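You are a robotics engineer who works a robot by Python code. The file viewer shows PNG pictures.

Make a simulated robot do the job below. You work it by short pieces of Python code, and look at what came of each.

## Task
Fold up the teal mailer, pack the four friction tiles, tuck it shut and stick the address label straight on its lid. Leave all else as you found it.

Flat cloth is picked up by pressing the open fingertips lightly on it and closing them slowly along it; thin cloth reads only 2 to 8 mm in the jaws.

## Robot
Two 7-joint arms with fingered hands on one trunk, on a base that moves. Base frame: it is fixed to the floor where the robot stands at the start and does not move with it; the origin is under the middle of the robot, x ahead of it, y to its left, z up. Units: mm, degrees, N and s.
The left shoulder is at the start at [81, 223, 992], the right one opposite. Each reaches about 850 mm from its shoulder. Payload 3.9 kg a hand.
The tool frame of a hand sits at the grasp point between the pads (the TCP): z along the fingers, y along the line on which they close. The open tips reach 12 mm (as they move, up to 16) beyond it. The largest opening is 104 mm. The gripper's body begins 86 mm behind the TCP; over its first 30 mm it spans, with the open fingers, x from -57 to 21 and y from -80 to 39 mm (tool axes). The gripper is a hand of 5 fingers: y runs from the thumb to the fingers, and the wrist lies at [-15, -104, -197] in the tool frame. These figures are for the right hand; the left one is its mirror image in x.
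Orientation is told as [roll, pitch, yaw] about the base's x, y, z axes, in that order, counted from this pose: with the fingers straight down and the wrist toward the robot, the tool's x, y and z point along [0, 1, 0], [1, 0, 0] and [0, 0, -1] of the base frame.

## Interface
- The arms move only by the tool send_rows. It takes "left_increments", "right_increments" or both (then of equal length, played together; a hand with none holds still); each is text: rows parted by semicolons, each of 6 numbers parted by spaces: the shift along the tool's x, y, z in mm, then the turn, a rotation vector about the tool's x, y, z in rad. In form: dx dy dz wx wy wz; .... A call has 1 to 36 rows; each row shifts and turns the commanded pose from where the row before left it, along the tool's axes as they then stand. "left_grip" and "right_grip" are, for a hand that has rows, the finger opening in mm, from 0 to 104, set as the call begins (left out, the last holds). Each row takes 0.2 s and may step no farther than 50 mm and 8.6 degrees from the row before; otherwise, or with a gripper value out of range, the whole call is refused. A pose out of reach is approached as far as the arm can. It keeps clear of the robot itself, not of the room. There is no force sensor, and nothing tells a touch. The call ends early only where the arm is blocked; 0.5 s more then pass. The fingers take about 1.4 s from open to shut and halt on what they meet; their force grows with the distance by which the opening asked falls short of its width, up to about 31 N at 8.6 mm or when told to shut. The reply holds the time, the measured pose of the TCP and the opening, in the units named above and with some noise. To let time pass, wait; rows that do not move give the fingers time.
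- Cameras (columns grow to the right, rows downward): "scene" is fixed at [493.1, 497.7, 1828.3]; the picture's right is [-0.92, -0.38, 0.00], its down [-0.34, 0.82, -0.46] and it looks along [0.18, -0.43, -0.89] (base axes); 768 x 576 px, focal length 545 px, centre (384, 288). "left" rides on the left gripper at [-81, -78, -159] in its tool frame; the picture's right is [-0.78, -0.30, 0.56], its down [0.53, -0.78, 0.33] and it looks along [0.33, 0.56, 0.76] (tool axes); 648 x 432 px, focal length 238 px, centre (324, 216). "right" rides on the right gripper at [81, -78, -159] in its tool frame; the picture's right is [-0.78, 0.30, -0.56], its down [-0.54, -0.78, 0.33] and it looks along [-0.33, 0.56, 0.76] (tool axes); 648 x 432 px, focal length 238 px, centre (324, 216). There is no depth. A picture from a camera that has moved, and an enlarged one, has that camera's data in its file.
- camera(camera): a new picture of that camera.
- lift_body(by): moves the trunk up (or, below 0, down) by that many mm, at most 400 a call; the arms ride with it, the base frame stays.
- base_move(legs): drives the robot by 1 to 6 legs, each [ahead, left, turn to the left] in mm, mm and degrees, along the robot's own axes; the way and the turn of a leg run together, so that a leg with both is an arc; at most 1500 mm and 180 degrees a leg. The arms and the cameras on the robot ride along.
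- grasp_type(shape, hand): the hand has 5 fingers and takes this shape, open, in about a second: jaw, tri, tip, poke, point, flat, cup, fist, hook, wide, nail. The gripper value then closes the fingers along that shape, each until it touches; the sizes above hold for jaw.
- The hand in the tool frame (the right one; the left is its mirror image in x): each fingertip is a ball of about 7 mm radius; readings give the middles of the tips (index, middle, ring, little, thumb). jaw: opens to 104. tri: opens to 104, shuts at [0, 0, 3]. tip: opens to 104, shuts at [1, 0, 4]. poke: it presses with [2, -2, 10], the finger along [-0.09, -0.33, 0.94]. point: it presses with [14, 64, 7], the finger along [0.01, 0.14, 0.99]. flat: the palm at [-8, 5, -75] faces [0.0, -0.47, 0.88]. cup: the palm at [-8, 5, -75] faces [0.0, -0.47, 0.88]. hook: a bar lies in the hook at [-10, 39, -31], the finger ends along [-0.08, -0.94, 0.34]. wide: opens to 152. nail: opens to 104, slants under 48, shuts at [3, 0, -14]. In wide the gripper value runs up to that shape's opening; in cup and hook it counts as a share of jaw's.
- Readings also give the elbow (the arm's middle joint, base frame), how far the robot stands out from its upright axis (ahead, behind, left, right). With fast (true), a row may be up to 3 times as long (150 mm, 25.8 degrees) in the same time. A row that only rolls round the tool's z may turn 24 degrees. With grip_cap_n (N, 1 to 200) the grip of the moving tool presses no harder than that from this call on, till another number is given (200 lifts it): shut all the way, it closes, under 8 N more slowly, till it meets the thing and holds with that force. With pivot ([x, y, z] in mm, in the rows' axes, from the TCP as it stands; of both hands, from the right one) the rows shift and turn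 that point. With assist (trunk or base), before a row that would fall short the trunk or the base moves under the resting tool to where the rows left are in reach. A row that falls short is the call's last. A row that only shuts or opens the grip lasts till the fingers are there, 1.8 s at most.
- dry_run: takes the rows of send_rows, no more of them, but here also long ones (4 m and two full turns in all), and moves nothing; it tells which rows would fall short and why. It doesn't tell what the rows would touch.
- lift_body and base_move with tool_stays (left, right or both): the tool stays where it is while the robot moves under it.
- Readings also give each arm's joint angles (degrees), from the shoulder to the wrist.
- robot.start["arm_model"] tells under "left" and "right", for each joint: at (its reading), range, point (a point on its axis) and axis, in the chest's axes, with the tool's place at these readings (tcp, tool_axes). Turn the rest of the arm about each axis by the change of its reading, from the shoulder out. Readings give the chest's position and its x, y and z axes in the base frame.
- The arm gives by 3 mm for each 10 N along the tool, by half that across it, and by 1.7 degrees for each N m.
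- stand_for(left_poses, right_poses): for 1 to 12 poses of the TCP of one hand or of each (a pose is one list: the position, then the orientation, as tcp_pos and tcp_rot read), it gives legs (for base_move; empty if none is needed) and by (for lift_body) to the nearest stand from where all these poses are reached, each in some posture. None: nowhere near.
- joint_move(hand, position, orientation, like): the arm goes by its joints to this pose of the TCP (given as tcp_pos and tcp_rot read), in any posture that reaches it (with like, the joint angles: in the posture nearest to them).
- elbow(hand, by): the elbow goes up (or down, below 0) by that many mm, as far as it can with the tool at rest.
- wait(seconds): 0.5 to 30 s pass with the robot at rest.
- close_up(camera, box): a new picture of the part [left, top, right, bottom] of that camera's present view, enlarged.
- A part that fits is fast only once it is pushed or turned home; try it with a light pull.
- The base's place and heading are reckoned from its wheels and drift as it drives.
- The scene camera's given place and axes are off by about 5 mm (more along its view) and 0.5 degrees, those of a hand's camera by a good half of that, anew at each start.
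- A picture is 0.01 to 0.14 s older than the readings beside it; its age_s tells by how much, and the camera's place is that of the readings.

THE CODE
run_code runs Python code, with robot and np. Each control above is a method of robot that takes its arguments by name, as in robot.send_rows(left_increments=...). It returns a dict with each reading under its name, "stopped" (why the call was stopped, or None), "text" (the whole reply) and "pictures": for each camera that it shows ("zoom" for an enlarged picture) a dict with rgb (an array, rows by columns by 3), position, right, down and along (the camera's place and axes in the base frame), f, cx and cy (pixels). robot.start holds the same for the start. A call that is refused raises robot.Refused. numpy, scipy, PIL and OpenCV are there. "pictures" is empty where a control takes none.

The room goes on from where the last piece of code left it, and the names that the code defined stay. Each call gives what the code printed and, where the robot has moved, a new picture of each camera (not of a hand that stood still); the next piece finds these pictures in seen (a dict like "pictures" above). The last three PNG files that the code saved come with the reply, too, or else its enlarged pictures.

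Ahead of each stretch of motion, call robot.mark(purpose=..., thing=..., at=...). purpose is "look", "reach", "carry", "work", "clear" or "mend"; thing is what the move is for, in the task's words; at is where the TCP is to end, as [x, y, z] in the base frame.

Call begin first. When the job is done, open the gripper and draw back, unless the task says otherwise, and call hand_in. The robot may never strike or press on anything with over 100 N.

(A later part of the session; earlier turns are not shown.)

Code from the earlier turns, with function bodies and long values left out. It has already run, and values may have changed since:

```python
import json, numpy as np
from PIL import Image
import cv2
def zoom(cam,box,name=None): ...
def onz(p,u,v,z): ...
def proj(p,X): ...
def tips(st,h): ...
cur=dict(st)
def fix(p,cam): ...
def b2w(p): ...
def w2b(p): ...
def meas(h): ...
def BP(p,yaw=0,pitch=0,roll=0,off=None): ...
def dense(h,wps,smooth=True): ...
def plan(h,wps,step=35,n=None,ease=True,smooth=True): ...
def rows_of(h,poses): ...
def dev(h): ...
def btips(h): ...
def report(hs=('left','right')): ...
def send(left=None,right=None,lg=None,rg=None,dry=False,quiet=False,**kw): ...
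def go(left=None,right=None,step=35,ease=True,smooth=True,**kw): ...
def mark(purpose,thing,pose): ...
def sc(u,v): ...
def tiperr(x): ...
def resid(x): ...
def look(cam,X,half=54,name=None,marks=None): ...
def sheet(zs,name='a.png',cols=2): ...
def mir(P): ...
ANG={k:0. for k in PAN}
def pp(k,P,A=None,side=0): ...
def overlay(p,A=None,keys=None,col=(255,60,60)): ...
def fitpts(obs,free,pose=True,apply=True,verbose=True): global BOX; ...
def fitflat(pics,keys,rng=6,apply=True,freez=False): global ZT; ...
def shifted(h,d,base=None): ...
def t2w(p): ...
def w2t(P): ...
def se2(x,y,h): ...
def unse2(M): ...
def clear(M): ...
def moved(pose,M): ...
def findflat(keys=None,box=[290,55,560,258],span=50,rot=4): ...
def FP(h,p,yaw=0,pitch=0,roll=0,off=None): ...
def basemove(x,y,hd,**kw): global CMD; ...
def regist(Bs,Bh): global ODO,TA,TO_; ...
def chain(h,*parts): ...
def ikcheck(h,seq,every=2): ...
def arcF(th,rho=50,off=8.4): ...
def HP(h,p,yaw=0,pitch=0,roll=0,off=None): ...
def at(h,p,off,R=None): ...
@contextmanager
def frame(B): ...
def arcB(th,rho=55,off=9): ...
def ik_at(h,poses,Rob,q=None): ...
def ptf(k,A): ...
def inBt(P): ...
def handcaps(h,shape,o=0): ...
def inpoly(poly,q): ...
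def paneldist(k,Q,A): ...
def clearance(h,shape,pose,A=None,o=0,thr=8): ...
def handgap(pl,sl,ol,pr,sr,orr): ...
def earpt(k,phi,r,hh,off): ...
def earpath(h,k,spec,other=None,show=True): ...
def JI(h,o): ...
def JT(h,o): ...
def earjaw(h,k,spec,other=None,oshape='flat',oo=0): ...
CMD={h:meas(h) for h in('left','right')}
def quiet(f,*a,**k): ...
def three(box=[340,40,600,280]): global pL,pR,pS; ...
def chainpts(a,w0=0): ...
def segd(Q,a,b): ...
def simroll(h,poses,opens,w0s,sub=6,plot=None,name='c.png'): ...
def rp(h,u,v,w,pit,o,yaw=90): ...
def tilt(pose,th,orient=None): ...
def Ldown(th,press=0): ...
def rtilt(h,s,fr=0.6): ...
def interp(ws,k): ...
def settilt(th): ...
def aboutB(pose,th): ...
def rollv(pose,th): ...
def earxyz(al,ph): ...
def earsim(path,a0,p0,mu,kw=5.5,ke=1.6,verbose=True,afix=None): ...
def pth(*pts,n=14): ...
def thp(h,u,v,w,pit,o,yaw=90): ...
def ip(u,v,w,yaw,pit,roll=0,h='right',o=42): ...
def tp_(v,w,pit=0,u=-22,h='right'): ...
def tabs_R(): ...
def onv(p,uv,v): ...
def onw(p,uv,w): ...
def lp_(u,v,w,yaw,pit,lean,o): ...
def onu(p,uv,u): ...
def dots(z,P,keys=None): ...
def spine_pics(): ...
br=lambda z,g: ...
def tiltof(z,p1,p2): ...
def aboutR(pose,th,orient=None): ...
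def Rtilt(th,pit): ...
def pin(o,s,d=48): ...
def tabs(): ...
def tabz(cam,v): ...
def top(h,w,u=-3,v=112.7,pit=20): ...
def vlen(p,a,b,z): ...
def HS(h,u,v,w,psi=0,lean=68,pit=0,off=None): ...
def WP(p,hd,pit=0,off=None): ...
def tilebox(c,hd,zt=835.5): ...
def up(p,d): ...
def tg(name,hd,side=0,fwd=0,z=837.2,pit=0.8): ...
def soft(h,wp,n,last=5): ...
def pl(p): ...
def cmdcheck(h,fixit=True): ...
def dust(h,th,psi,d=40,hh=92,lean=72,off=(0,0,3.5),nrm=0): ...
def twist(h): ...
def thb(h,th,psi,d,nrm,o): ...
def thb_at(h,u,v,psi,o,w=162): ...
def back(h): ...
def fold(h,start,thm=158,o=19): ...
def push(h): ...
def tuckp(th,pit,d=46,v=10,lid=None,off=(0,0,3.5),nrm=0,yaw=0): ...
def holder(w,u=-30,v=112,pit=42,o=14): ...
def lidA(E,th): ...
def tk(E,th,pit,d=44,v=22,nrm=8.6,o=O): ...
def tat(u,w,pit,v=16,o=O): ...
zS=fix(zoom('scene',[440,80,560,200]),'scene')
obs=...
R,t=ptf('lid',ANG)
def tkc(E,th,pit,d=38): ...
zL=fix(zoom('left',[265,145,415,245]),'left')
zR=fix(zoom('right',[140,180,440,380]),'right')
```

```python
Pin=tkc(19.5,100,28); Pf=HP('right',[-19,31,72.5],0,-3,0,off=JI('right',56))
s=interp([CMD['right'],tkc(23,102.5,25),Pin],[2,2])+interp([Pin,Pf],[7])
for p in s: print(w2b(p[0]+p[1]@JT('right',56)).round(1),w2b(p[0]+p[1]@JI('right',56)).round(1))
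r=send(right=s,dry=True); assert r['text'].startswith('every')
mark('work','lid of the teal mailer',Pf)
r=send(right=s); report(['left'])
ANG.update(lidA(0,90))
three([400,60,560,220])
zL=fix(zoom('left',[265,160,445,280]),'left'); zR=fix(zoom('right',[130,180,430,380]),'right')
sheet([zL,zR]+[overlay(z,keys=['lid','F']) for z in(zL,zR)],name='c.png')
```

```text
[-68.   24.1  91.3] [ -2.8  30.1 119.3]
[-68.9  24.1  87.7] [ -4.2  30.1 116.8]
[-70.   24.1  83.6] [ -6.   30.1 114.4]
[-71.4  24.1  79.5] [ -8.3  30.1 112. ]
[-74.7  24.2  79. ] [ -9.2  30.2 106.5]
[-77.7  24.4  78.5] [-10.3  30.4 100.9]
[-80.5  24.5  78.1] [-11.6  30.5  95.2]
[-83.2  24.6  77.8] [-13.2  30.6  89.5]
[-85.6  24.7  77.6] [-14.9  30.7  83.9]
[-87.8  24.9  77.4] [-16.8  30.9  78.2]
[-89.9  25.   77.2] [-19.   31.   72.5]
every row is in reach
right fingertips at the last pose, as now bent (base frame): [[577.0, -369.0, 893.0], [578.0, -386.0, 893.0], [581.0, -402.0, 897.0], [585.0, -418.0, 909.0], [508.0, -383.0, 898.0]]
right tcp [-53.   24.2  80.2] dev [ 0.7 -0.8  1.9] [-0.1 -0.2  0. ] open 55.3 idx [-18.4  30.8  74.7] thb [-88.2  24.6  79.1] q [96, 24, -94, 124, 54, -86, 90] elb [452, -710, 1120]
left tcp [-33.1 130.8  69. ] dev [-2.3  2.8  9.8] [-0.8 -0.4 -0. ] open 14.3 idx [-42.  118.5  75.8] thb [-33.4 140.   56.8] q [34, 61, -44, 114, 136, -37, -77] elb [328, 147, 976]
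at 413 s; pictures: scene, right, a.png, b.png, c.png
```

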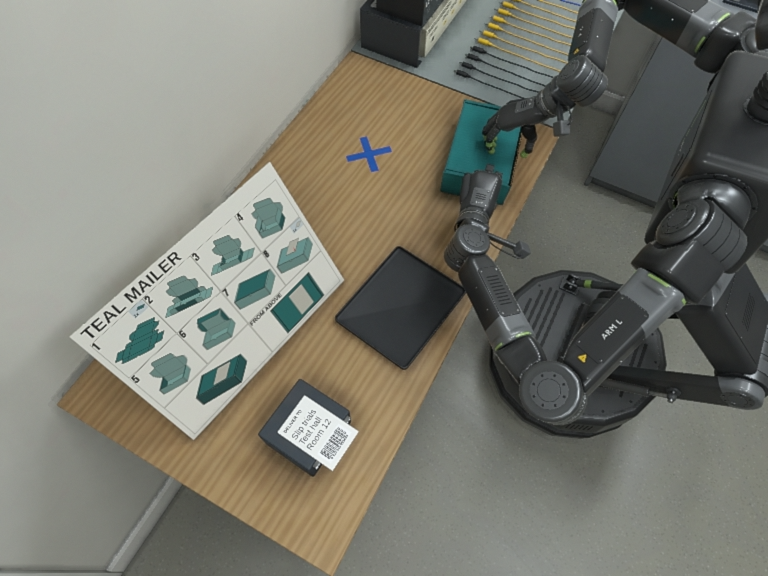

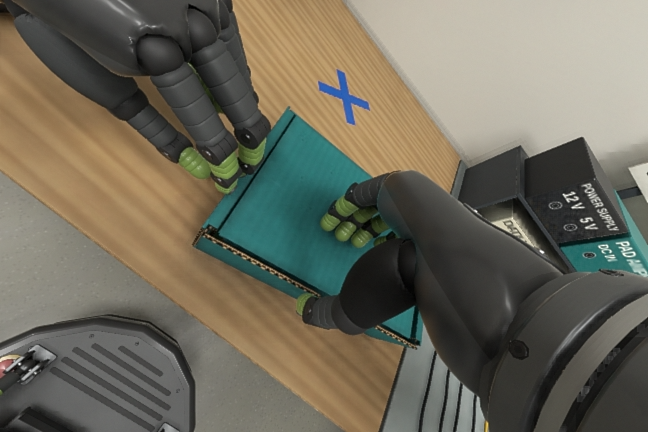

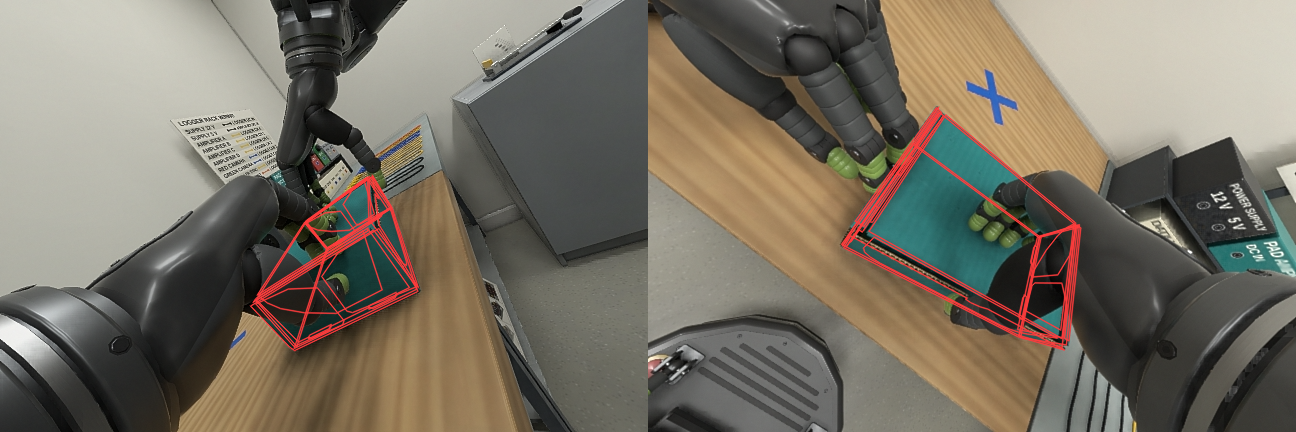

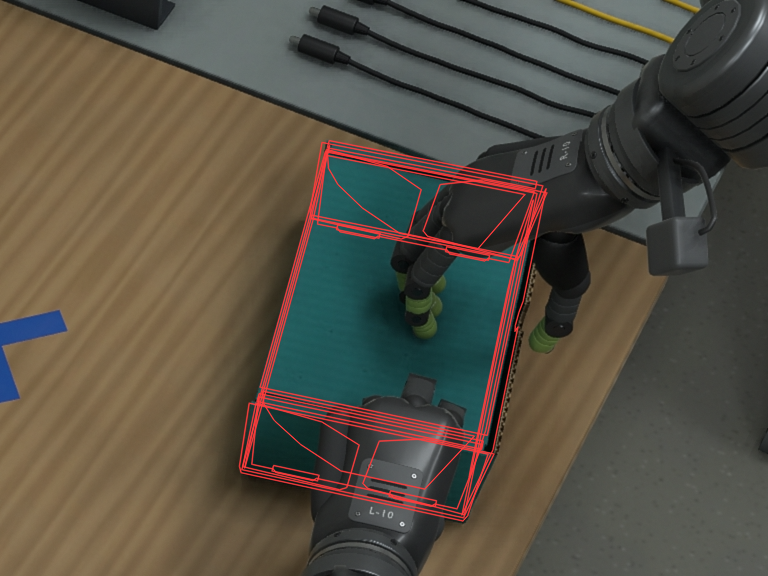

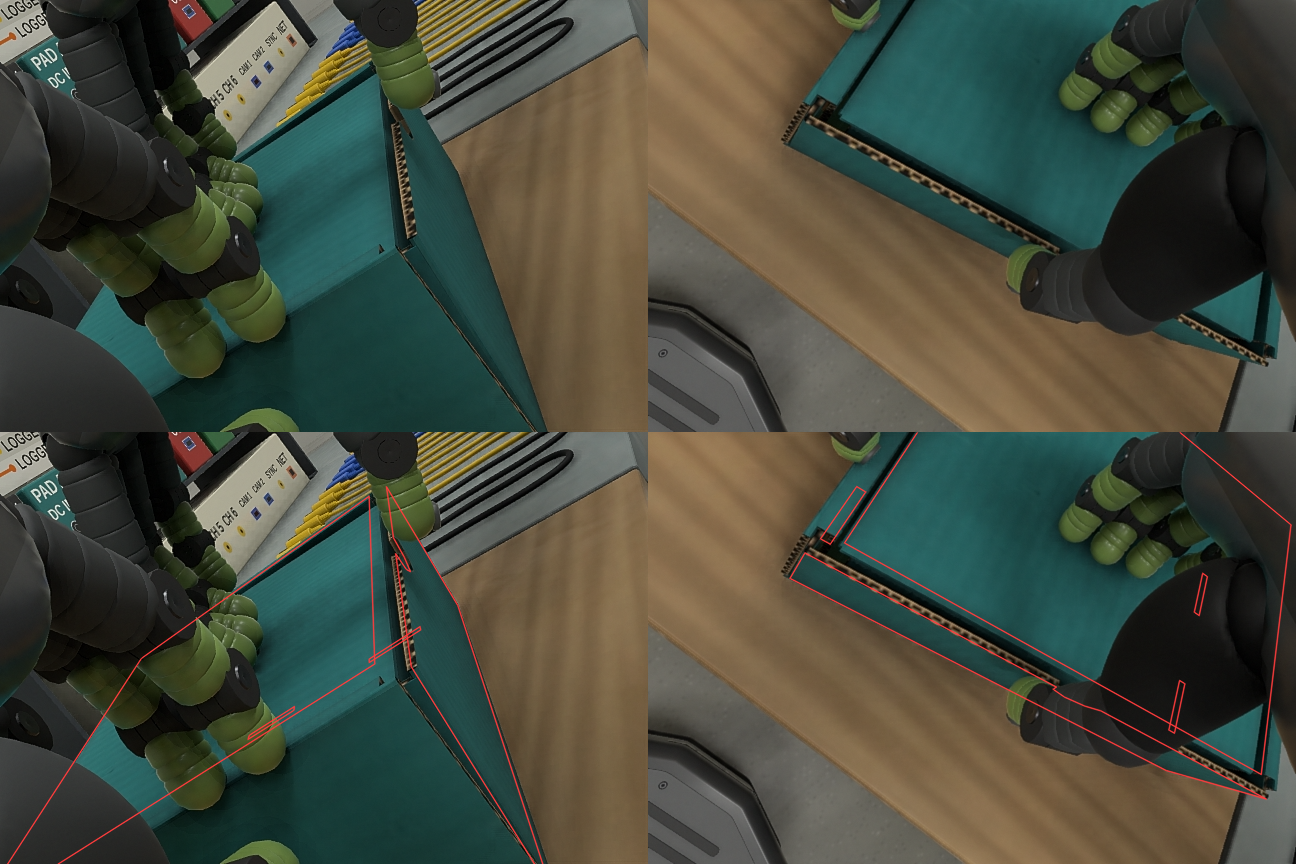

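```python
zP=fix(zoom('scene',[245,370,385,475+0]),'scene'); zP=fix(zoom('scene',[248,374,384,476]),'scene'); Image.fromarray(zP['rgb']).save('a.png')
zF=fix(zoom('scene',[245,262,349,340]),'scene'); Image.fromarray(zF['rgb']).save('b.png')
zG=fix(zoom('scene',[180,340,284,418]),'scene'); Image.fromarray(zG['rgb']).save('c.png')
```

```text
at 413 s; pictures: a.png, b.png, c.png
```

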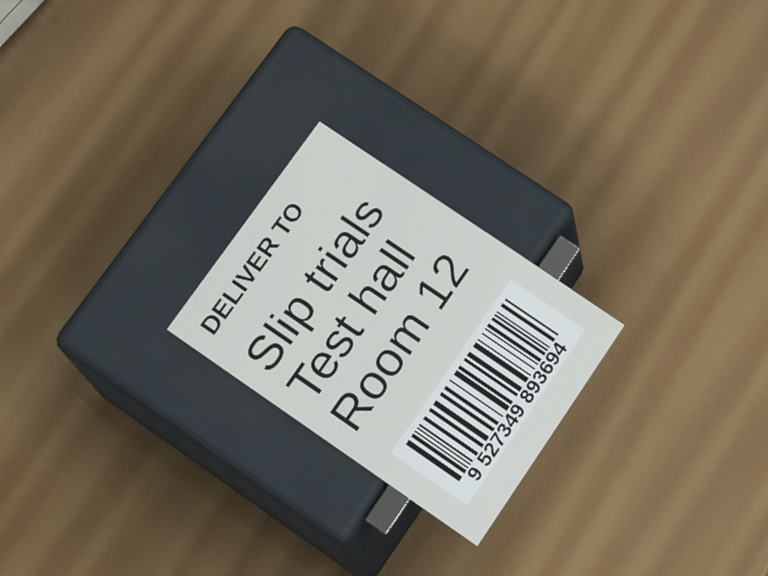

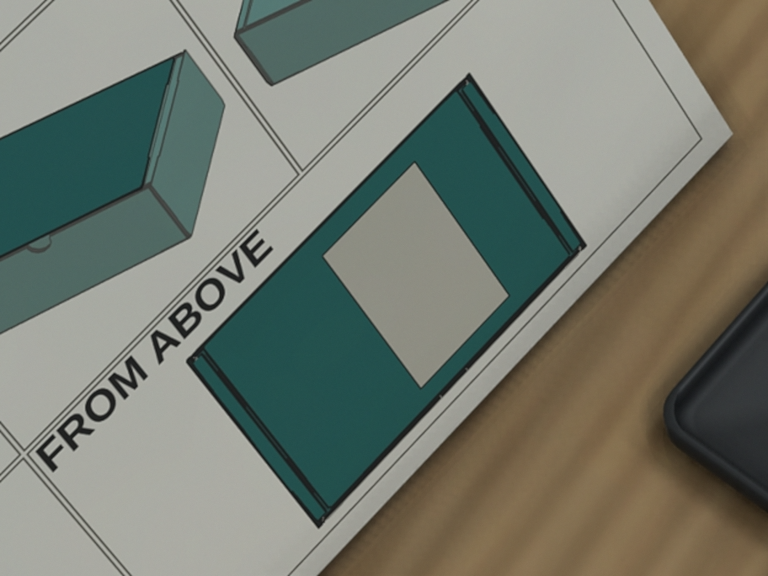

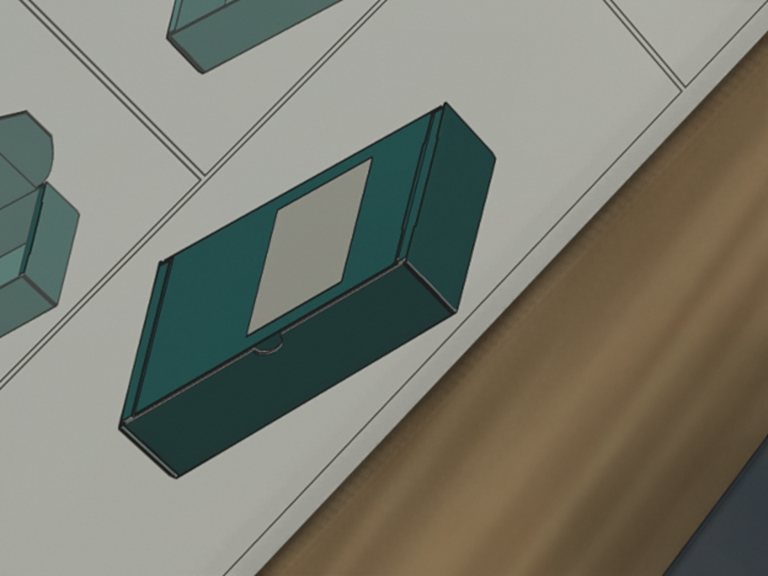

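```python
H=cv2.getPerspectiveTransform(np.float32([(188,360),(469,74),(587,246),(318,527)]),np.float32([(72.7,114.4),(72.7,-114.4),(-72.7,-114.4),(-72.7,114.4)]))
Q=cv2.perspectiveTransform(np.float32([[(323,256),(415,162),(509,295),(421,388),(441,396),(467,370)]]),H)[0]; print(Q.round(1),Q[:4].mean(0))
LPX=[(320,122),(167,329),(478,546),(625,325)]
for z in(880,890,900):
    P=np.array([onz(zP,*q,z) for q in LPX]); d=np.roll(P,-1,0)-P; print(z,P.mean(0).round(1),np.linalg.norm(d,axis=1).round(1),np.degrees(np.arctan2(d[:,1],d[:,0])).round(1))
print('printer height',vlen(zP,(58,342),(102,397),890))
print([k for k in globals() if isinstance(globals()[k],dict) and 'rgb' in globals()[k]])
```

```text
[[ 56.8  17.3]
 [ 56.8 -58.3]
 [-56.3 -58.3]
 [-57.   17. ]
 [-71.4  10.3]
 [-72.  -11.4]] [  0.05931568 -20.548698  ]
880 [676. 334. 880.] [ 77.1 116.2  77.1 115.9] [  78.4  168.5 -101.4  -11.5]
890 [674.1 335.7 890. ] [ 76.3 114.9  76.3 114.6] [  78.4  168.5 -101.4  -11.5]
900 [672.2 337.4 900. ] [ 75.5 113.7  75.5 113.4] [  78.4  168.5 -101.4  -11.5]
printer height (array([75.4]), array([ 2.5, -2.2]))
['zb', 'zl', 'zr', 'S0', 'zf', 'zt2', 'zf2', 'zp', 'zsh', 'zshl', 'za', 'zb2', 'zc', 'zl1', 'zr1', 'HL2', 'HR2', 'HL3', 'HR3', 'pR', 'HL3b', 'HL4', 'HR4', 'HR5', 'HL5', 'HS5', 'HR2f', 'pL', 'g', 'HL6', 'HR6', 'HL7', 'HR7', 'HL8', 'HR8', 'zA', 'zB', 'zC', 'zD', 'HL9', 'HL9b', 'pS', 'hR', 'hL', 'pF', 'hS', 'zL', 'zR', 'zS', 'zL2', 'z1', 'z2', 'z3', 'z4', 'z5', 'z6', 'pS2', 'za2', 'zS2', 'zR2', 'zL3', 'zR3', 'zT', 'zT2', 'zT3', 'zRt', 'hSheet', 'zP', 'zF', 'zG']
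at 413 s; pictures: none, as the robot has not moved
```

```python
Rw=HP('right',[48,-14,155],0,2,0,off=JI('right',56))
s=plan('right',[shifted('right',[2,-2,22]),Rw],n=6)
r=send(right=s,dry=True); assert r['text'].startswith('every')
mark('clear','lid of the teal mailer',Rw)
r=send(right=s); report(['left'])
three([400,60,560,220])
zL=fix(zoom('left',[265,160,445,280]),'left'); zR=fix(zoom('right',[130,200,478,432]),'right')
sheet([zL,zR]+[overlay(z,keys=['lid','F']) for z in(zL,zR)],name='c.png')
```

```text
every row is in reach
right fingertips at the last pose, as now bent (base frame): [[648.0, -407.0, 976.0], [650.0, -424.0, 976.0], [653.0, -439.0, 980.0], [655.0, -455.0, 992.0], [579.0, -420.0, 974.0]]
right tcp [ 12.4 -20.3 157.8] dev [-0.5 -0.3  0. ] [-0.1  0.1  0.1] open 55.3 idx [ 47.4 -13.7 155.1] thb [-22.6 -20.  153.8] q [103, 30, -88, 116, 61, -82, 76] elb [437, -739, 1157]
left tcp [-31.2 130.8  67.5] dev [-0.4  2.8  8.3] [-0.8 -0.1  0.1] open 13.6 idx [-40.  118.5  74.4] thb [-31.5 140.   55.3] q [34, 61, -44, 114, 136, -37, -77] elb [328, 150, 973]
at 415 s; pictures: scene, right, a.png, b.png, c.png
```

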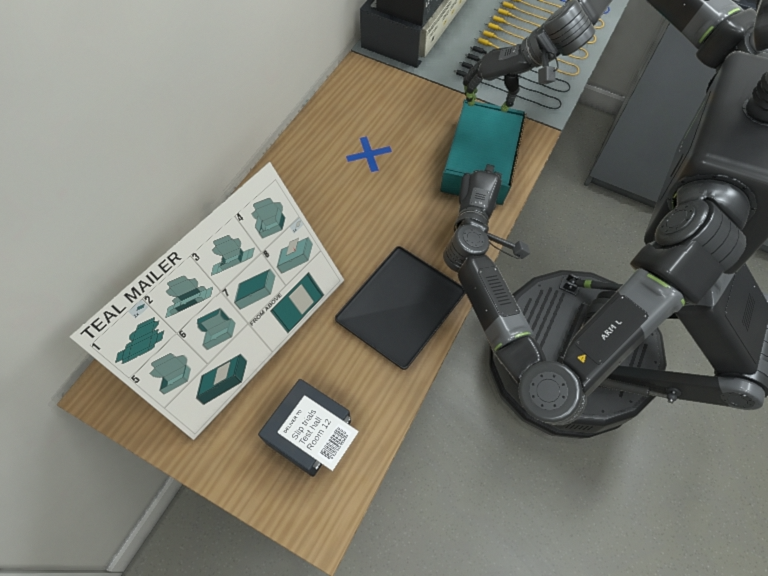

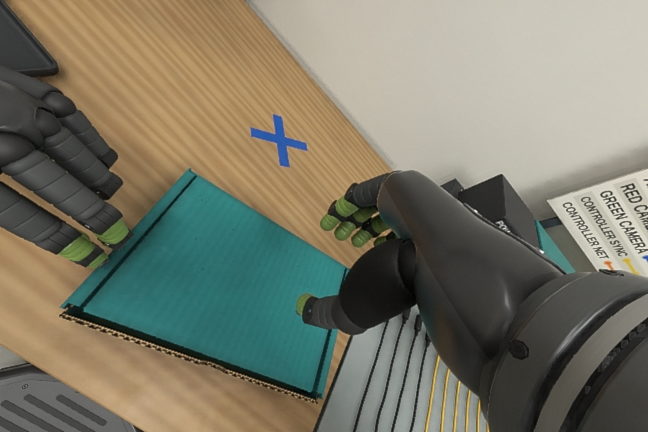

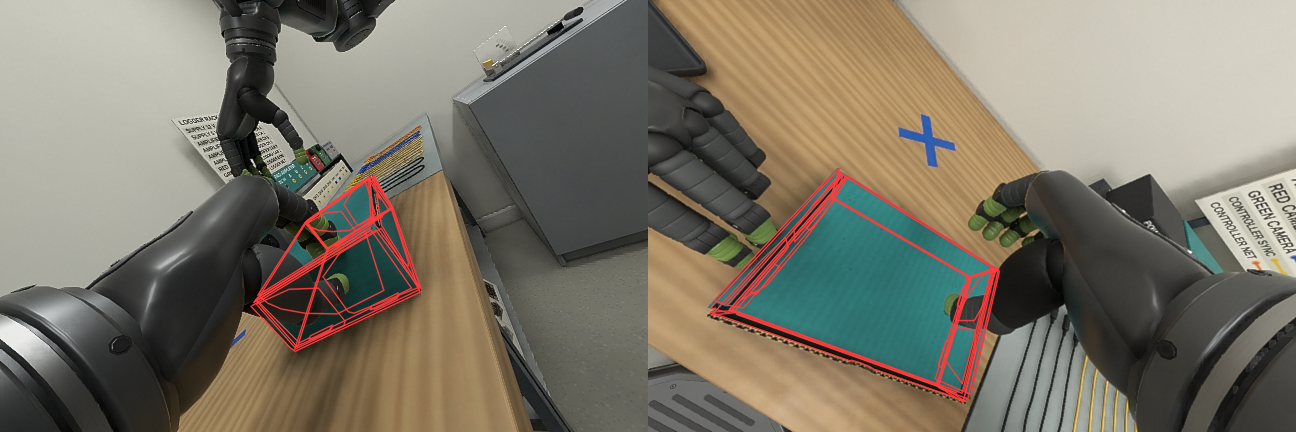

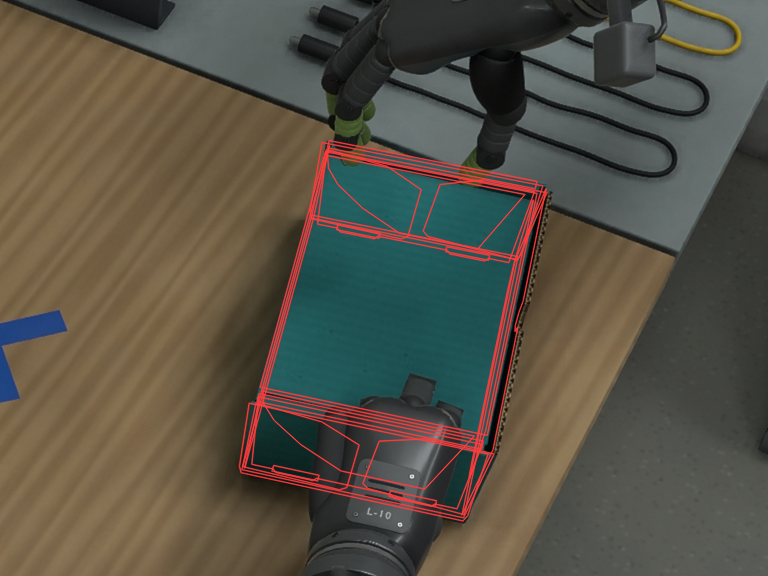

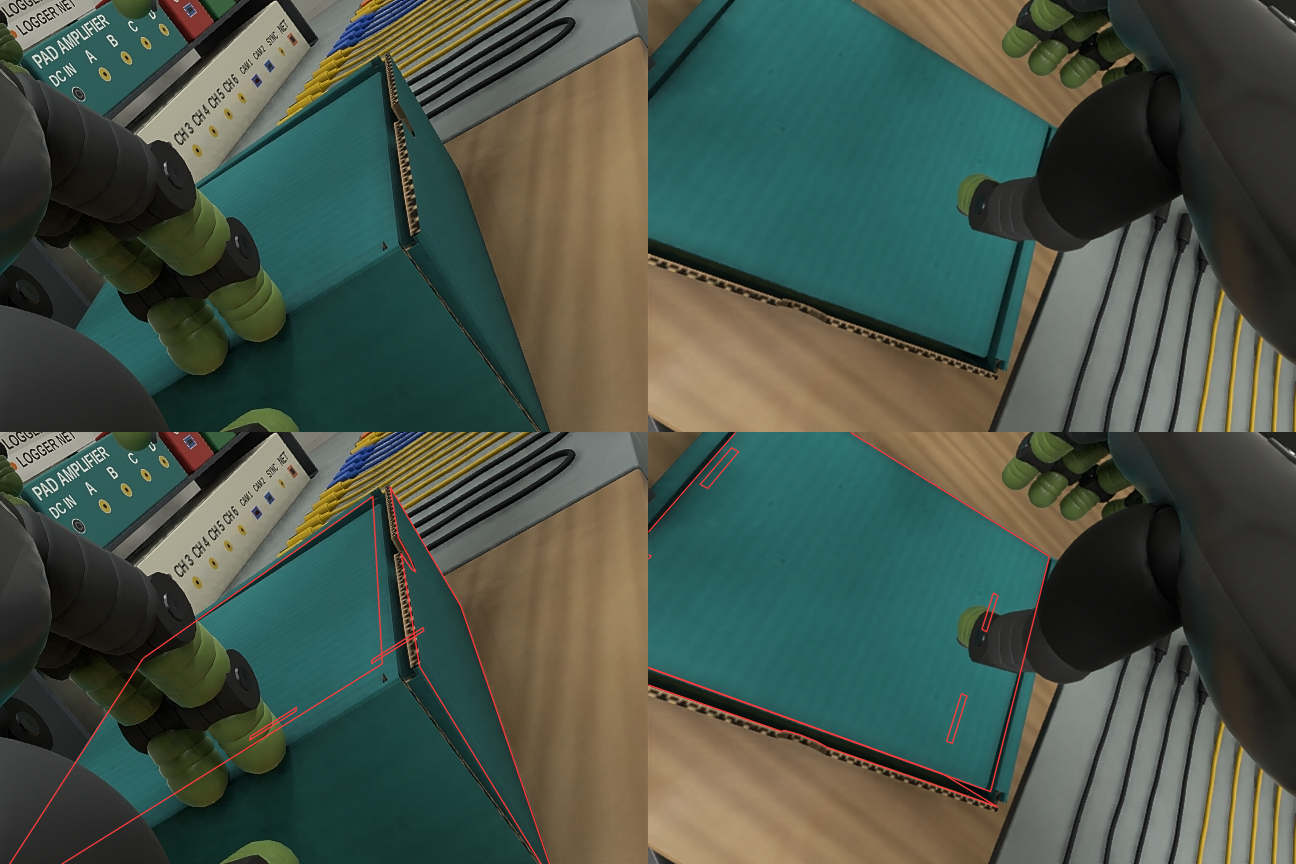

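```python
LC=np.array([onz(zP,*q,900) for q in LPX]); LHD=-11.5; ax=np.array([np.cos(np.radians(LHD)),np.sin(np.radians(LHD)),0]); LE=LC.mean(0)-56.7*ax
def lgrip(inn,dz=0,pit=75,dh=0): return WP(LE+inn*ax+[0,0,dz],LHD+dh,pit,off=(0,0,3.5))
Lpre=lgrip(-40,6)
def lput(u,v,w,pit=75,yaw=0): return HP('left',[u,v,w],yaw,pit,0,off=(0,0,3.5))
routes={'a':[HP('left',[-31,140,100],88,42),HP('left',[-10,330,150],65,45),HP('left',[20,560,140],35,62),Lpre],
'b':[HP('left',[-31,140,100],88,42),HP('left',[-20,330,150],55,30),HP('left',[10,560,140],25,55),Lpre]}
for k,w in routes.items():
    s=plan('left',w,n=25); print(k); ikcheck('left',s,4)
    print(robot.dry_run(left_increments=rows_of('left',s+plan('left',[Lpre],n=1)+[lgrip(10)])[0])['text'].split('\n')[0])
back_=[lgrip(10),lgrip(-30,45),HP('left',[0,500,165],10,70),HP('left',[-50,200,150],5,73),lput(-47,-20,125),lput(-47,-20,96)]
ikcheck('left',s+interp(back_,[3,5,6,6,2]),3)
print(w2b(Lpre[0]))
```

```text
a
0 [25, 55, -28, 116, 121, -44, -62] 0 0 [312, 135, 937]
4 [7, 56, -1, 123, 117, -47, -52] 0 0 [258, 149, 933]
8 [-9, 45, 34, 120, 116, -64, -50] 0 0 [191, 124, 894]
12 [-7, 32, 54, 109, 115, -74, -57] 0 0 [177, 74, 850]
16 [0, 30, 66, 93, 113, -78, -64] 0 0 [203, 59, 839]
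20 [8, 35, 72, 69, 112, -83, -78] 0 0 [245, 82, 859]
24 [19, 48, 76, 34, 109, -89, -98] 0 0 [283, 129, 915]
every row is in reach
b
0 [25, 55, -28, 116, 121, -44, -62] 0 0 [312, 135, 937]
4 [9, 67, -7, 127, 114, -38, -44] 0 0 [262, 177, 985]
8 [-19, 57, 40, 131, 102, -56, -28] 0 0 [177, 166, 954]
12 [-16, 35, 57, 121, 102, -67, -42] 0 0 [141, 89, 868]
16 [-7, 27, 67, 105, 105, -68, -56] 0 0 [169, 51, 836]
20 [5, 33, 72, 76, 110, -77, -75] 0 0 [230, 72, 849]
24 [19, 48, 76, 34, 109, -89, -98] 0 0 [282, 129, 915]
every row is in reach
0 [25, 55, -28, 116, 121, -44, -62] 0 0 [312, 135, 937]
3 [15, 61, -13, 125, 113, -41, -46] 0 0 [280, 159, 958]
6 [-12, 64, 22, 131, 108, -45, -35] 0 0 [213, 180, 979]
9 [-18, 50, 45, 130, 100, -62, -29] 0 0 [165, 145, 923]
12 [-15, 34, 57, 121, 101, -68, -42] 0 0 [145, 85, 864]
15 [-9, 27, 66, 110, 103, -69, -52] 0 0 [161, 53, 838]
18 [0, 29, 71, 91, 107, -73, -65] 0 0 [202, 57, 838]
21 [9, 35, 74, 68, 110, -80, -80] 0 0 [246, 81, 858]
24 [19, 48, 77, 34, 108, -89, -98] 0 0 [283, 129, 915]
27 [21, 46, 76, 43, 106, -86, -90] 0 0 [291, 122, 910]
30 [10, 20, 76, 98, 102, -70, -66] 0 0 [246, 6, 814]
33 [-6, -4, 59, 136, 91, -48, -57] 0 0 [148, -120, 791]
36 [-28, -15, 18, 144, 105, -19, -101] 13 4 [40, -184, 838]
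39 [-35, -23, -18, 142, 142, -7, -172] 2 2 [10, -233, 875]
42 [-26, -23, -30, 131, 132, 0, -172] 20 16 [50, -241, 852]
45 [-23, -23, -30, 125, 132, -2, -172] 27 21 [62, -242, 845]
46 [-24, -23, -28, 123, 134, -6, -172] 28 21 [58, -241, 847]
[ 61.12712907 753.2595179   85.90586666]
at 415 s; pictures: scene
```

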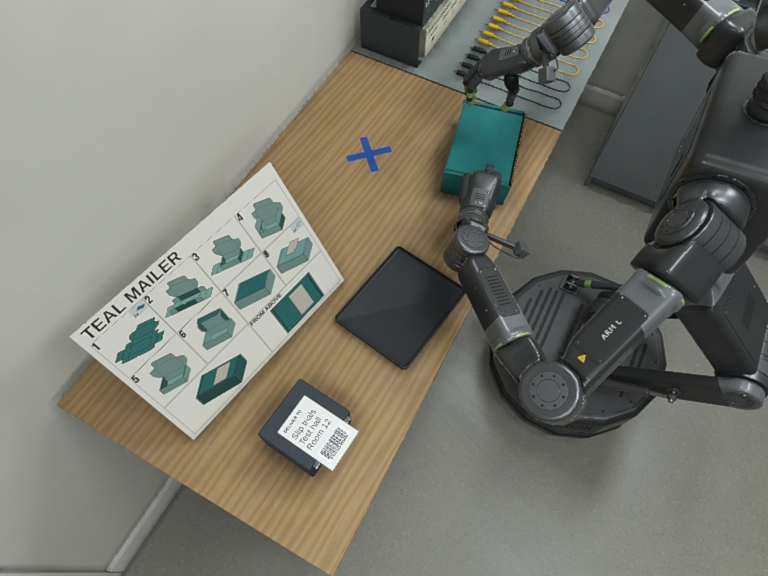

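```python
def drylong(h,wps):
    return robot.dry_run(**{h+'_increments':rows_of(h,wps)[0]})['text'].split('\n')[0]
go_=routes['a']+[lgrip(10),lgrip(-20,45)]
rets={'1':[HP('left',[70,520,190],12,60),HP('left',[60,300,200],8,50),HP('left',[-10,90,170],3,62),lput(-47,-20,125),lput(-47,-20,96)],
'2':[HP('left',[70,520,190],12,70),HP('left',[90,300,190],8,70),HP('left',[10,90,160],3,72),lput(-47,-20,125),lput(-47,-20,96)],
'3':[HP('left',[70,520,190],25,65),HP('left',[60,300,190],35,60),HP('left',[-10,100,170],20,62),lput(-47,-20,125),lput(-47,-20,96)]}
for k,w in rets.items(): print(k,drylong('left',go_+w))
print(robot.stand_for(left_poses=[pl(lput(-47,-20,96)),pl(lput(-110,-20,96))],right_poses=[pl(HP('right',[45,-14,75],0,2))])['text'])
print(robot.stand_for(left_poses=[pl(lput(-47,-20,96)),pl(lgrip(10))])['text'])
for q0 in ([40,10,-70,120,-50,-90,100],[20,0,-40,130,-70,-80,120],[0,0,0,120,100,40,-100]): ik_at('left',[lput(-47,-20,96),lput(-100,-20,96)],se2(*cur['robot x, y, heading']),q=np.array(q0,float))
```

```text
1 left hand would fall short: row 8, 9, 10, 11 (row 8: joint 4, 5 at its end (1 is at the shoulder); short by 67.0 mm and 3.0 degrees; another posture of the arm reaches the last pose; with assist the robot looks for a place from which the rows are in reach)
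2 every row is in reach
3 left hand would fall short: row 9, 10, 11 (row 9: joint 4 at its end (1 is at the shoulder); short by 139.0 mm and 10.0 degrees; another posture of the arm reaches the last pose; with assist the robot looks for a place from which the rows are in reach)
legs: []
by: 0.0
legs: [[-75.0, 75.0, 0.0]]
by: -200.0
left [16, 0, -70, 104, -99, -79, 75] 0 0 [272, -145, 795]
left [8, -2, -72, 106, -107, -79, 74] 0 0 [225, -152, 789]
left [14, -1, -68, 104, -100, -77, 76] 0 0 [260, -148, 793]
left [8, -2, -72, 106, -107, -79, 74] 0 0 [224, -152, 789]
left [5, -6, -59, 104, 70, 66, -101] 0 0 [205, -169, 791]
left [0, -5, -65, 106, 65, 70, -103] 0 0 [178, -165, 791]
at 415 s; pictures: scene
```

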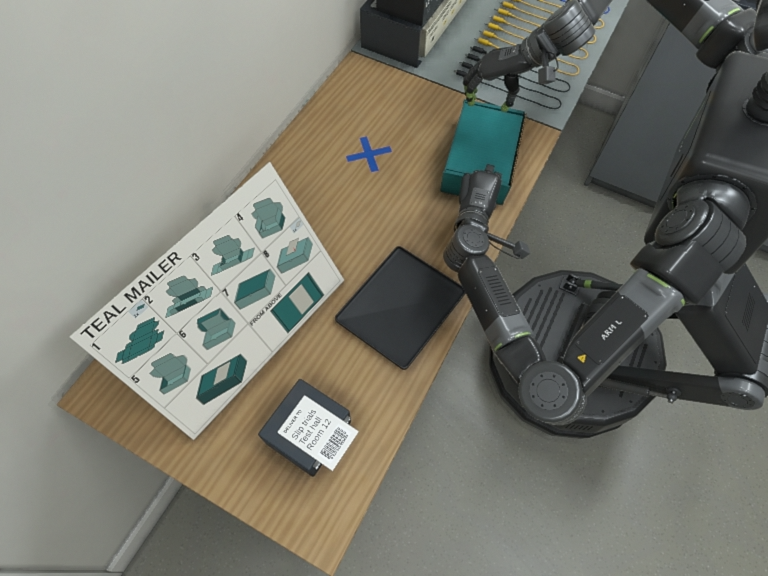

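```python
p0=fix(robot.camera(camera='scene')['pictures']['scene'],'scene'); Image.fromarray(p0['rgb']).resize((1536,1152),Image.LANCZOS).save('a.png')
pLab=look('scene',LC.mean(0),half=64,name='b.png')
pR=fix(robot.camera(camera='right')['pictures']['right'],'right');pL=fix(robot.camera(camera='left')['pictures']['left'],'left')
Image.fromarray(np.vstack([pL['rgb'],pR['rgb']])).save('c.png')
report()
print({k:v for k,v in cur.items() if k not in('pictures','text')})
```

```text
left tcp [-31.2 130.8  67.5] dev [-0.4  2.8  8.3] [-0.8 -0.1  0.1] open 13.6 idx [-40.  118.5  74.4] thb [-31.5 140.   55.3] q [34, 61, -44, 114, 136, -37, -77] elb [328, 150, 973]
right tcp [ 12.4 -20.3 157.8] dev [-0.5 -0.3  0. ] [-0.1  0.1  0.1] open 55.3 idx [ 47.4 -13.7 155.1] thb [-22.6 -20.  153.8] q [103, 30, -88, 116, 61, -82, 76] elb [437, -739, 1157]
{'stopped': None, 'clock': 415.2, 'left_tcp_pos': [552.5, -271.6, 888.5], 'left_tcp_rot': [0.2, -42.8, -83.8], 'left_opening': 13.6, 'left_shape': 'tri', 'left_fingertips': [[-8.8, 13.7, 3.3], [7.5, 14.0, 3.5], [24.8, -7.1, -55.1], [36.5, -7.9, -61.9], [-0.4, -15.1, 2.7]], 'left_joint angles': [33.8, 61.4, -44.4, 114.4, 135.6, -37.0, -76.8], 'left_elbow': [328.4, 149.9, 973.1], 'right_tcp_pos': [612.8, -416.8, 978.8], 'right_tcp_rot': [-0.1, -1.9, 6.6], 'right_opening': 55.3, 'right_shape': 'jaw', 'right_fingertips': [[6.5, 34.9, 3.8], [-10.9, 35.3, 4.6], [-27.1, 36.9, 0.3], [-42.6, 37.1, -11.9], [0.4, -35.1, 2.8]], 'right_joint angles': [103.2, 30.1, -88.1, 115.8, 61.3, -81.6, 75.6], 'right_elbow': [437.1, -738.9, 1157.4], 'trunk travel left (down, up)': [-234.0, 157.0], 'robot x, y, heading': [150.2, -342.8, -6.2], 'stands out': [541.0, 401.0, 584.0, 429.0], 'chest position': [142.1, -336.5, 1118.8], 'chest axes': [[0.9905, -0.104, -0.0894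], [0.1043, 0.9945, -0.0017], [0.0891, -0.0076, 0.996]], 'arm_model': {'left': {'at': [109.93, 30.57, -45.55, 92.77, 61.56, -115.36, 44.98], 'range': [[-66.0, 170.0], [-23.0, 147.0], [-147.0, 147.0], [2.0, 144.0], [-164.0, 164.0], [-115.0, 115.0], [-172.0, 172.0]], 'point': [[37.3, 153.7, 0.1], [37.3, 223.2, 0.1], [116.8, 273.2, 29.2], [304.3, 377.6, 112.6], [326.5, 325.3, 193.5], [339.1, 194.1, 351.2], [382.2, 194.1, 317.1]], 'axis': [[0.0, -1.0, 0.0002], [-0.3433, 0.0002, 0.9392], [-0.8087, -0.5086, -0.2955], [0.5795, -0.603, -0.5482], [-0.0614, 0.6384, -0.7673], [-0.4386, -0.7078, -0.5538], [-0.7838, -0.0001, 0.621]], 'slides': [False, False, False, False, False, False, False], 'tcp': [489.9, 179.1, 186.7], 'tool_axes': [[-0.0005, 1.0, -0.0004], [0.9677, 0.0006, 0.2523], [0.2523, -0.0003, -0.9677]]}, 'right': {'at': [126.71, 44.79, -56.12, 122.19, 93.44, -115.28, 75.1], 'range': [[-66.0, 170.0], [-23.0, 147.0], [-147.0, 147.0], [2.0, 144.0], [-164.0, 164.0], [-115.0, 115.0], [-172.0, 172.0]], 'point': [[37.3, -153.4, 0.2], [37.3, -222.9, 0.2], [93.1, -292.1, 42.0], [226.0, -441.9, 155.6], [218.7, -362.9, 214.6], [179.8, -183.2, 306.6], [222.9, -183.2, 272.5]], 'axis': [[0.0, -1.0, 0.0002], [0.5998, -0.0002, -0.8002], [0.5679, -0.7044, 0.4258], [-0.8122, -0.3955, 0.4288], [-0.1894, 0.8741, 0.4474], [0.5995, -0.2579, 0.7577], [0.7841, -0.0009, -0.6206]], 'slides': [False, False, False, False, False, False, False], 'tcp': [330.7, -168.4, 142.2], 'tool_axes': [[0.0012, 1.0, 0.0001], [0.9675, -0.0012, 0.2527], [0.2527, -0.0003, -0.9675]]}}, "left joints allow a turn about the tool's z of": [160.0, -30.0], "right joints allow a turn about the tool's z of": [140.0, -210.0]}
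at 415 s; pictures: a.png, b.png, c.png
```

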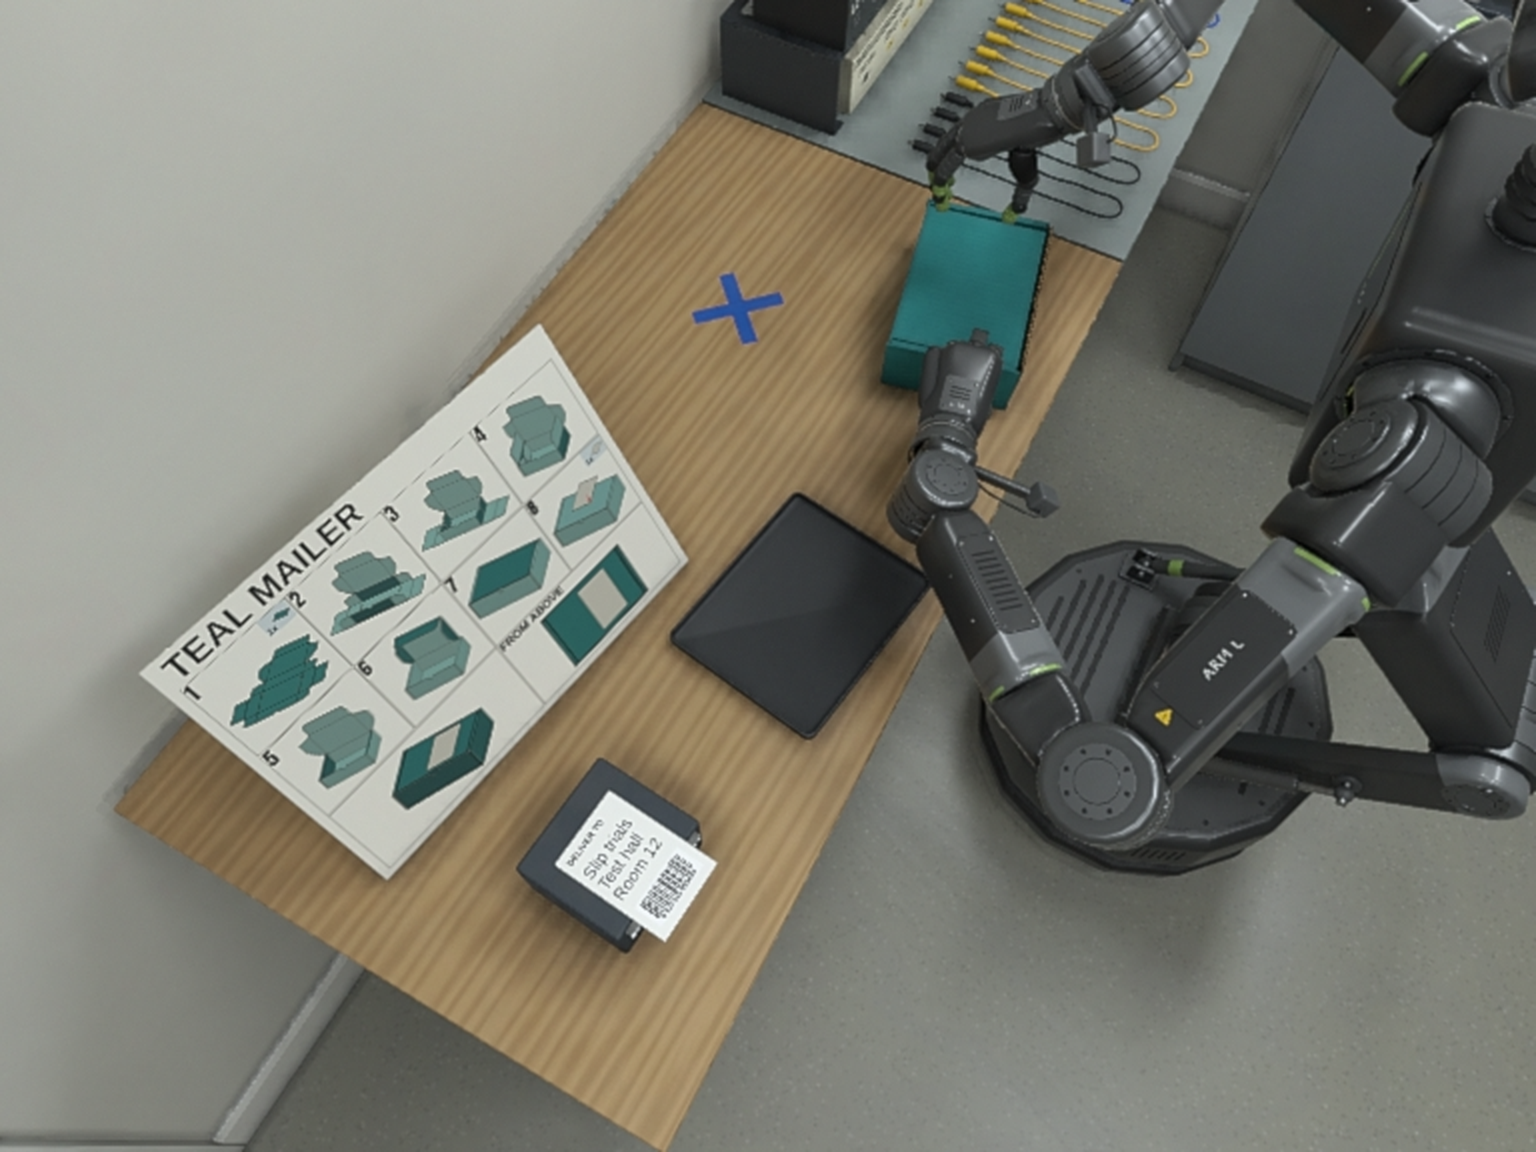

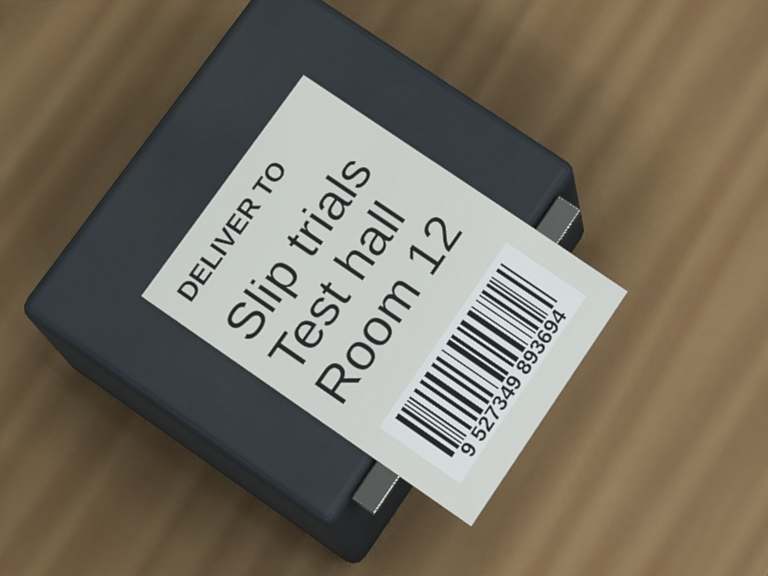

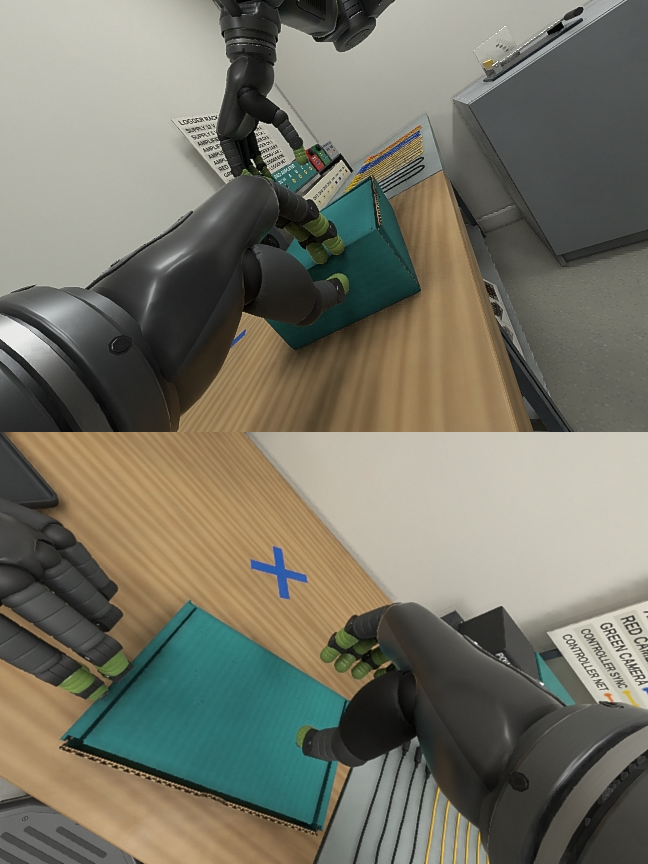

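```python
z1=zoom('scene',[240,215,350,345],'a.png')
z2=zoom('scene',[180,335,276,415],'b.png')
print(routes['a'][-1][0], Lpre[0])
seq=plan('left',routes['a'],n=25)
send(left=seq,dry=True)
ikcheck('left',seq,3)
print(np.round([w2b(s[0]) for s in seq]))
```

```text
[574.13038746 357.33128168 906.90586666] [574.13038746 357.33128168 906.90586666]
every row is in reach
left fingertips at the last pose, as now bent (base frame): [[579.0, 347.0, 920.0], [582.0, 363.0, 920.0], [524.0, 392.0, 915.0], [520.0, 405.0, 916.0], [572.0, 357.0, 892.0]]
0 [25, 55, -28, 116, 121, -44, -62] 0 0 [312, 135, 937]
3 [13, 55, -9, 122, 115, -47, -53] 0 0 [276, 141, 928]
6 [-3, 49, 19, 123, 115, -57, -50] 0 0 [220, 134, 906]
9 [-7, 40, 40, 118, 114, -70, -50] 0 0 [188, 103, 873]
12 [-6, 32, 54, 109, 114, -76, -56] 0 0 [181, 70, 847]
15 [-2, 29, 63, 97, 113, -78, -62] 0 0 [197, 58, 838]
18 [4, 32, 69, 82, 113, -81, -71] 0 0 [226, 68, 846]
21 [11, 37, 73, 62, 111, -84, -82] 0 0 [257, 90, 867]
24 [19, 48, 77, 34, 108, -89, -98] 0 0 [283, 129, 915]
[[-31. 133.  83.]
 [-31. 140. 101.]
 [-30. 152. 111.]
 [-28. 170. 120.]
 [-25. 193. 129.]
 [-22. 220. 136.]
 [-19. 251. 143.]
 [-15. 284. 147.]
 [-11. 317. 150.]
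 [ -8. 348. 150.]
 [ -4. 379. 149.]
 [ -0. 411. 149.]
 [  4. 444. 147.]
 [  8. 476. 146.]
 [ 13. 508. 144.]
 [ 17. 538. 142.]
 [ 21. 567. 139.]
 [ 26. 595. 136.]
 [ 30. 621. 130.]
 [ 36. 646. 124.]
 [ 41. 669. 117.]
 [ 46. 692. 109.]
 [ 51. 713. 102.]
 [ 56. 733.  94.]
 [ 61. 753.  86.]]
at 415 s; pictures: scene, a.png, b.png
```

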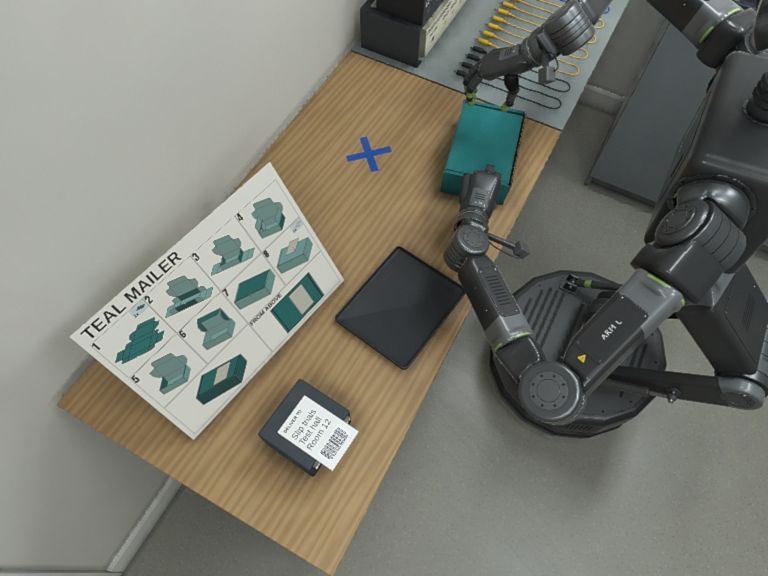

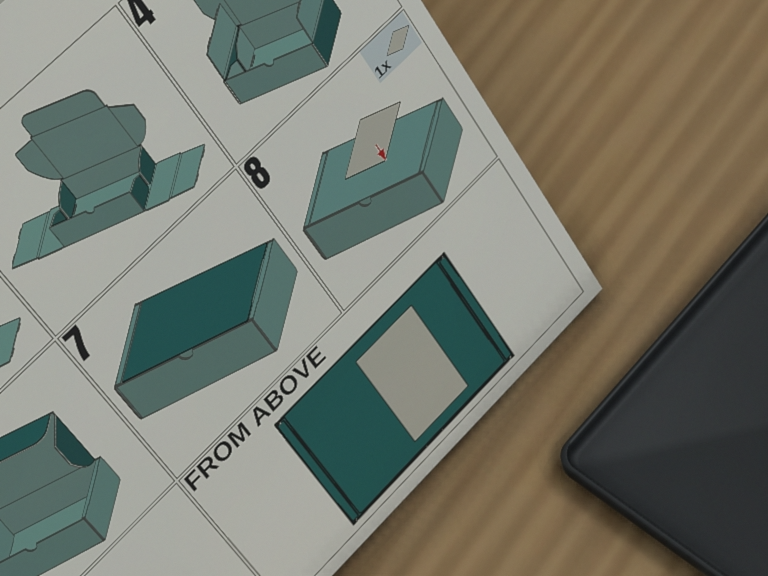

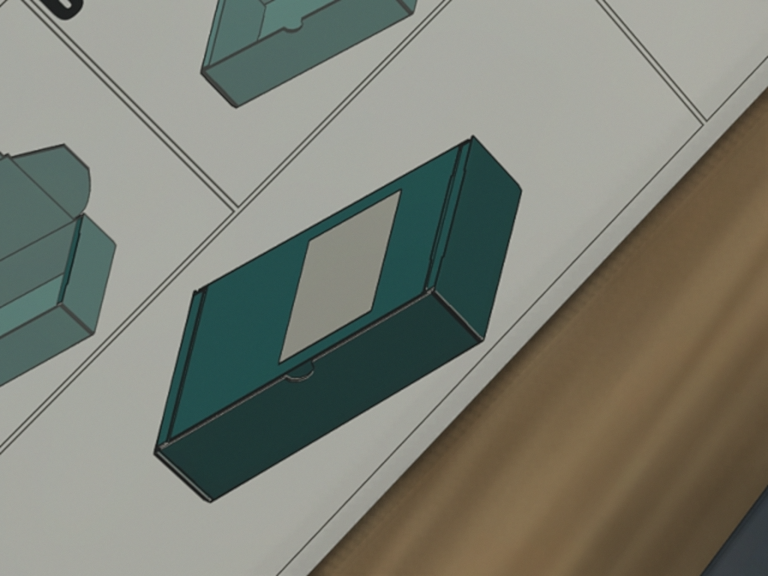

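```python
mark('reach','address label',lgrip(10))
r=send(left=seq,lg=36)
pL=fix(robot.camera(camera='left')['pictures']['left'],'left')
print(proj(pL,LC).round(1))
zL=look('left',LC.mean(0),half=108,name='a.png')
zS=look('scene',LE,half=64,name='b.png')
zB=look('scene',b2w([0,0,68]),half=72,name='c.png')
print(proj(zL,LC).round(1)); print(proj(zS,LC).round(1)); print(tips(cur,'left').round(1)); print(proj(zL,tips(cur,'left')).round(1)); print(proj(zS,tips(cur,'left')).round(1))
```

```text
left tcp [ 60.3 752.2  85.2] dev [-0.9 -1.  -0.7] [-0.1  0.   0.2] open 35.1 idx [ 67.2 740.9 107.6] thb [ 56.  753.6  59.2] q [5, 50, 57, 36, 139, -81, -103] elb [244, 139, 918]
[[408.2 250.3]
 [360.1 276.3]
 [321.9 287.8]
 [388.3 250.9]]
[[438.6 169. ]
 [294.4 246.8]
 [179.6 281.5]
 [378.8 170.7]]
[[142.  -38.4]
 [-20.6 181.5]
 [309.9 412.1]
 [466.1 177.3]]
[[581.5 345.7 928.6]
 [586.1 362.3 928.9]
 [524.3 391.3 913.6]
 [519.9 404.1 914.5]
 [569.  357.  880.2]]
[[211.2 128.7]
 [165.7 157.6]
 [-20.3 258.1]
 [-84.4 282.7]
 [244.7 317.7]]
[[508.  310.4]
 [468.2 363.1]
 [644.9 570. ]
 [642.6 624.8]
 [538.4 400.1]]
at 422 s; pictures: scene, left, a.png, b.png, c.png
```

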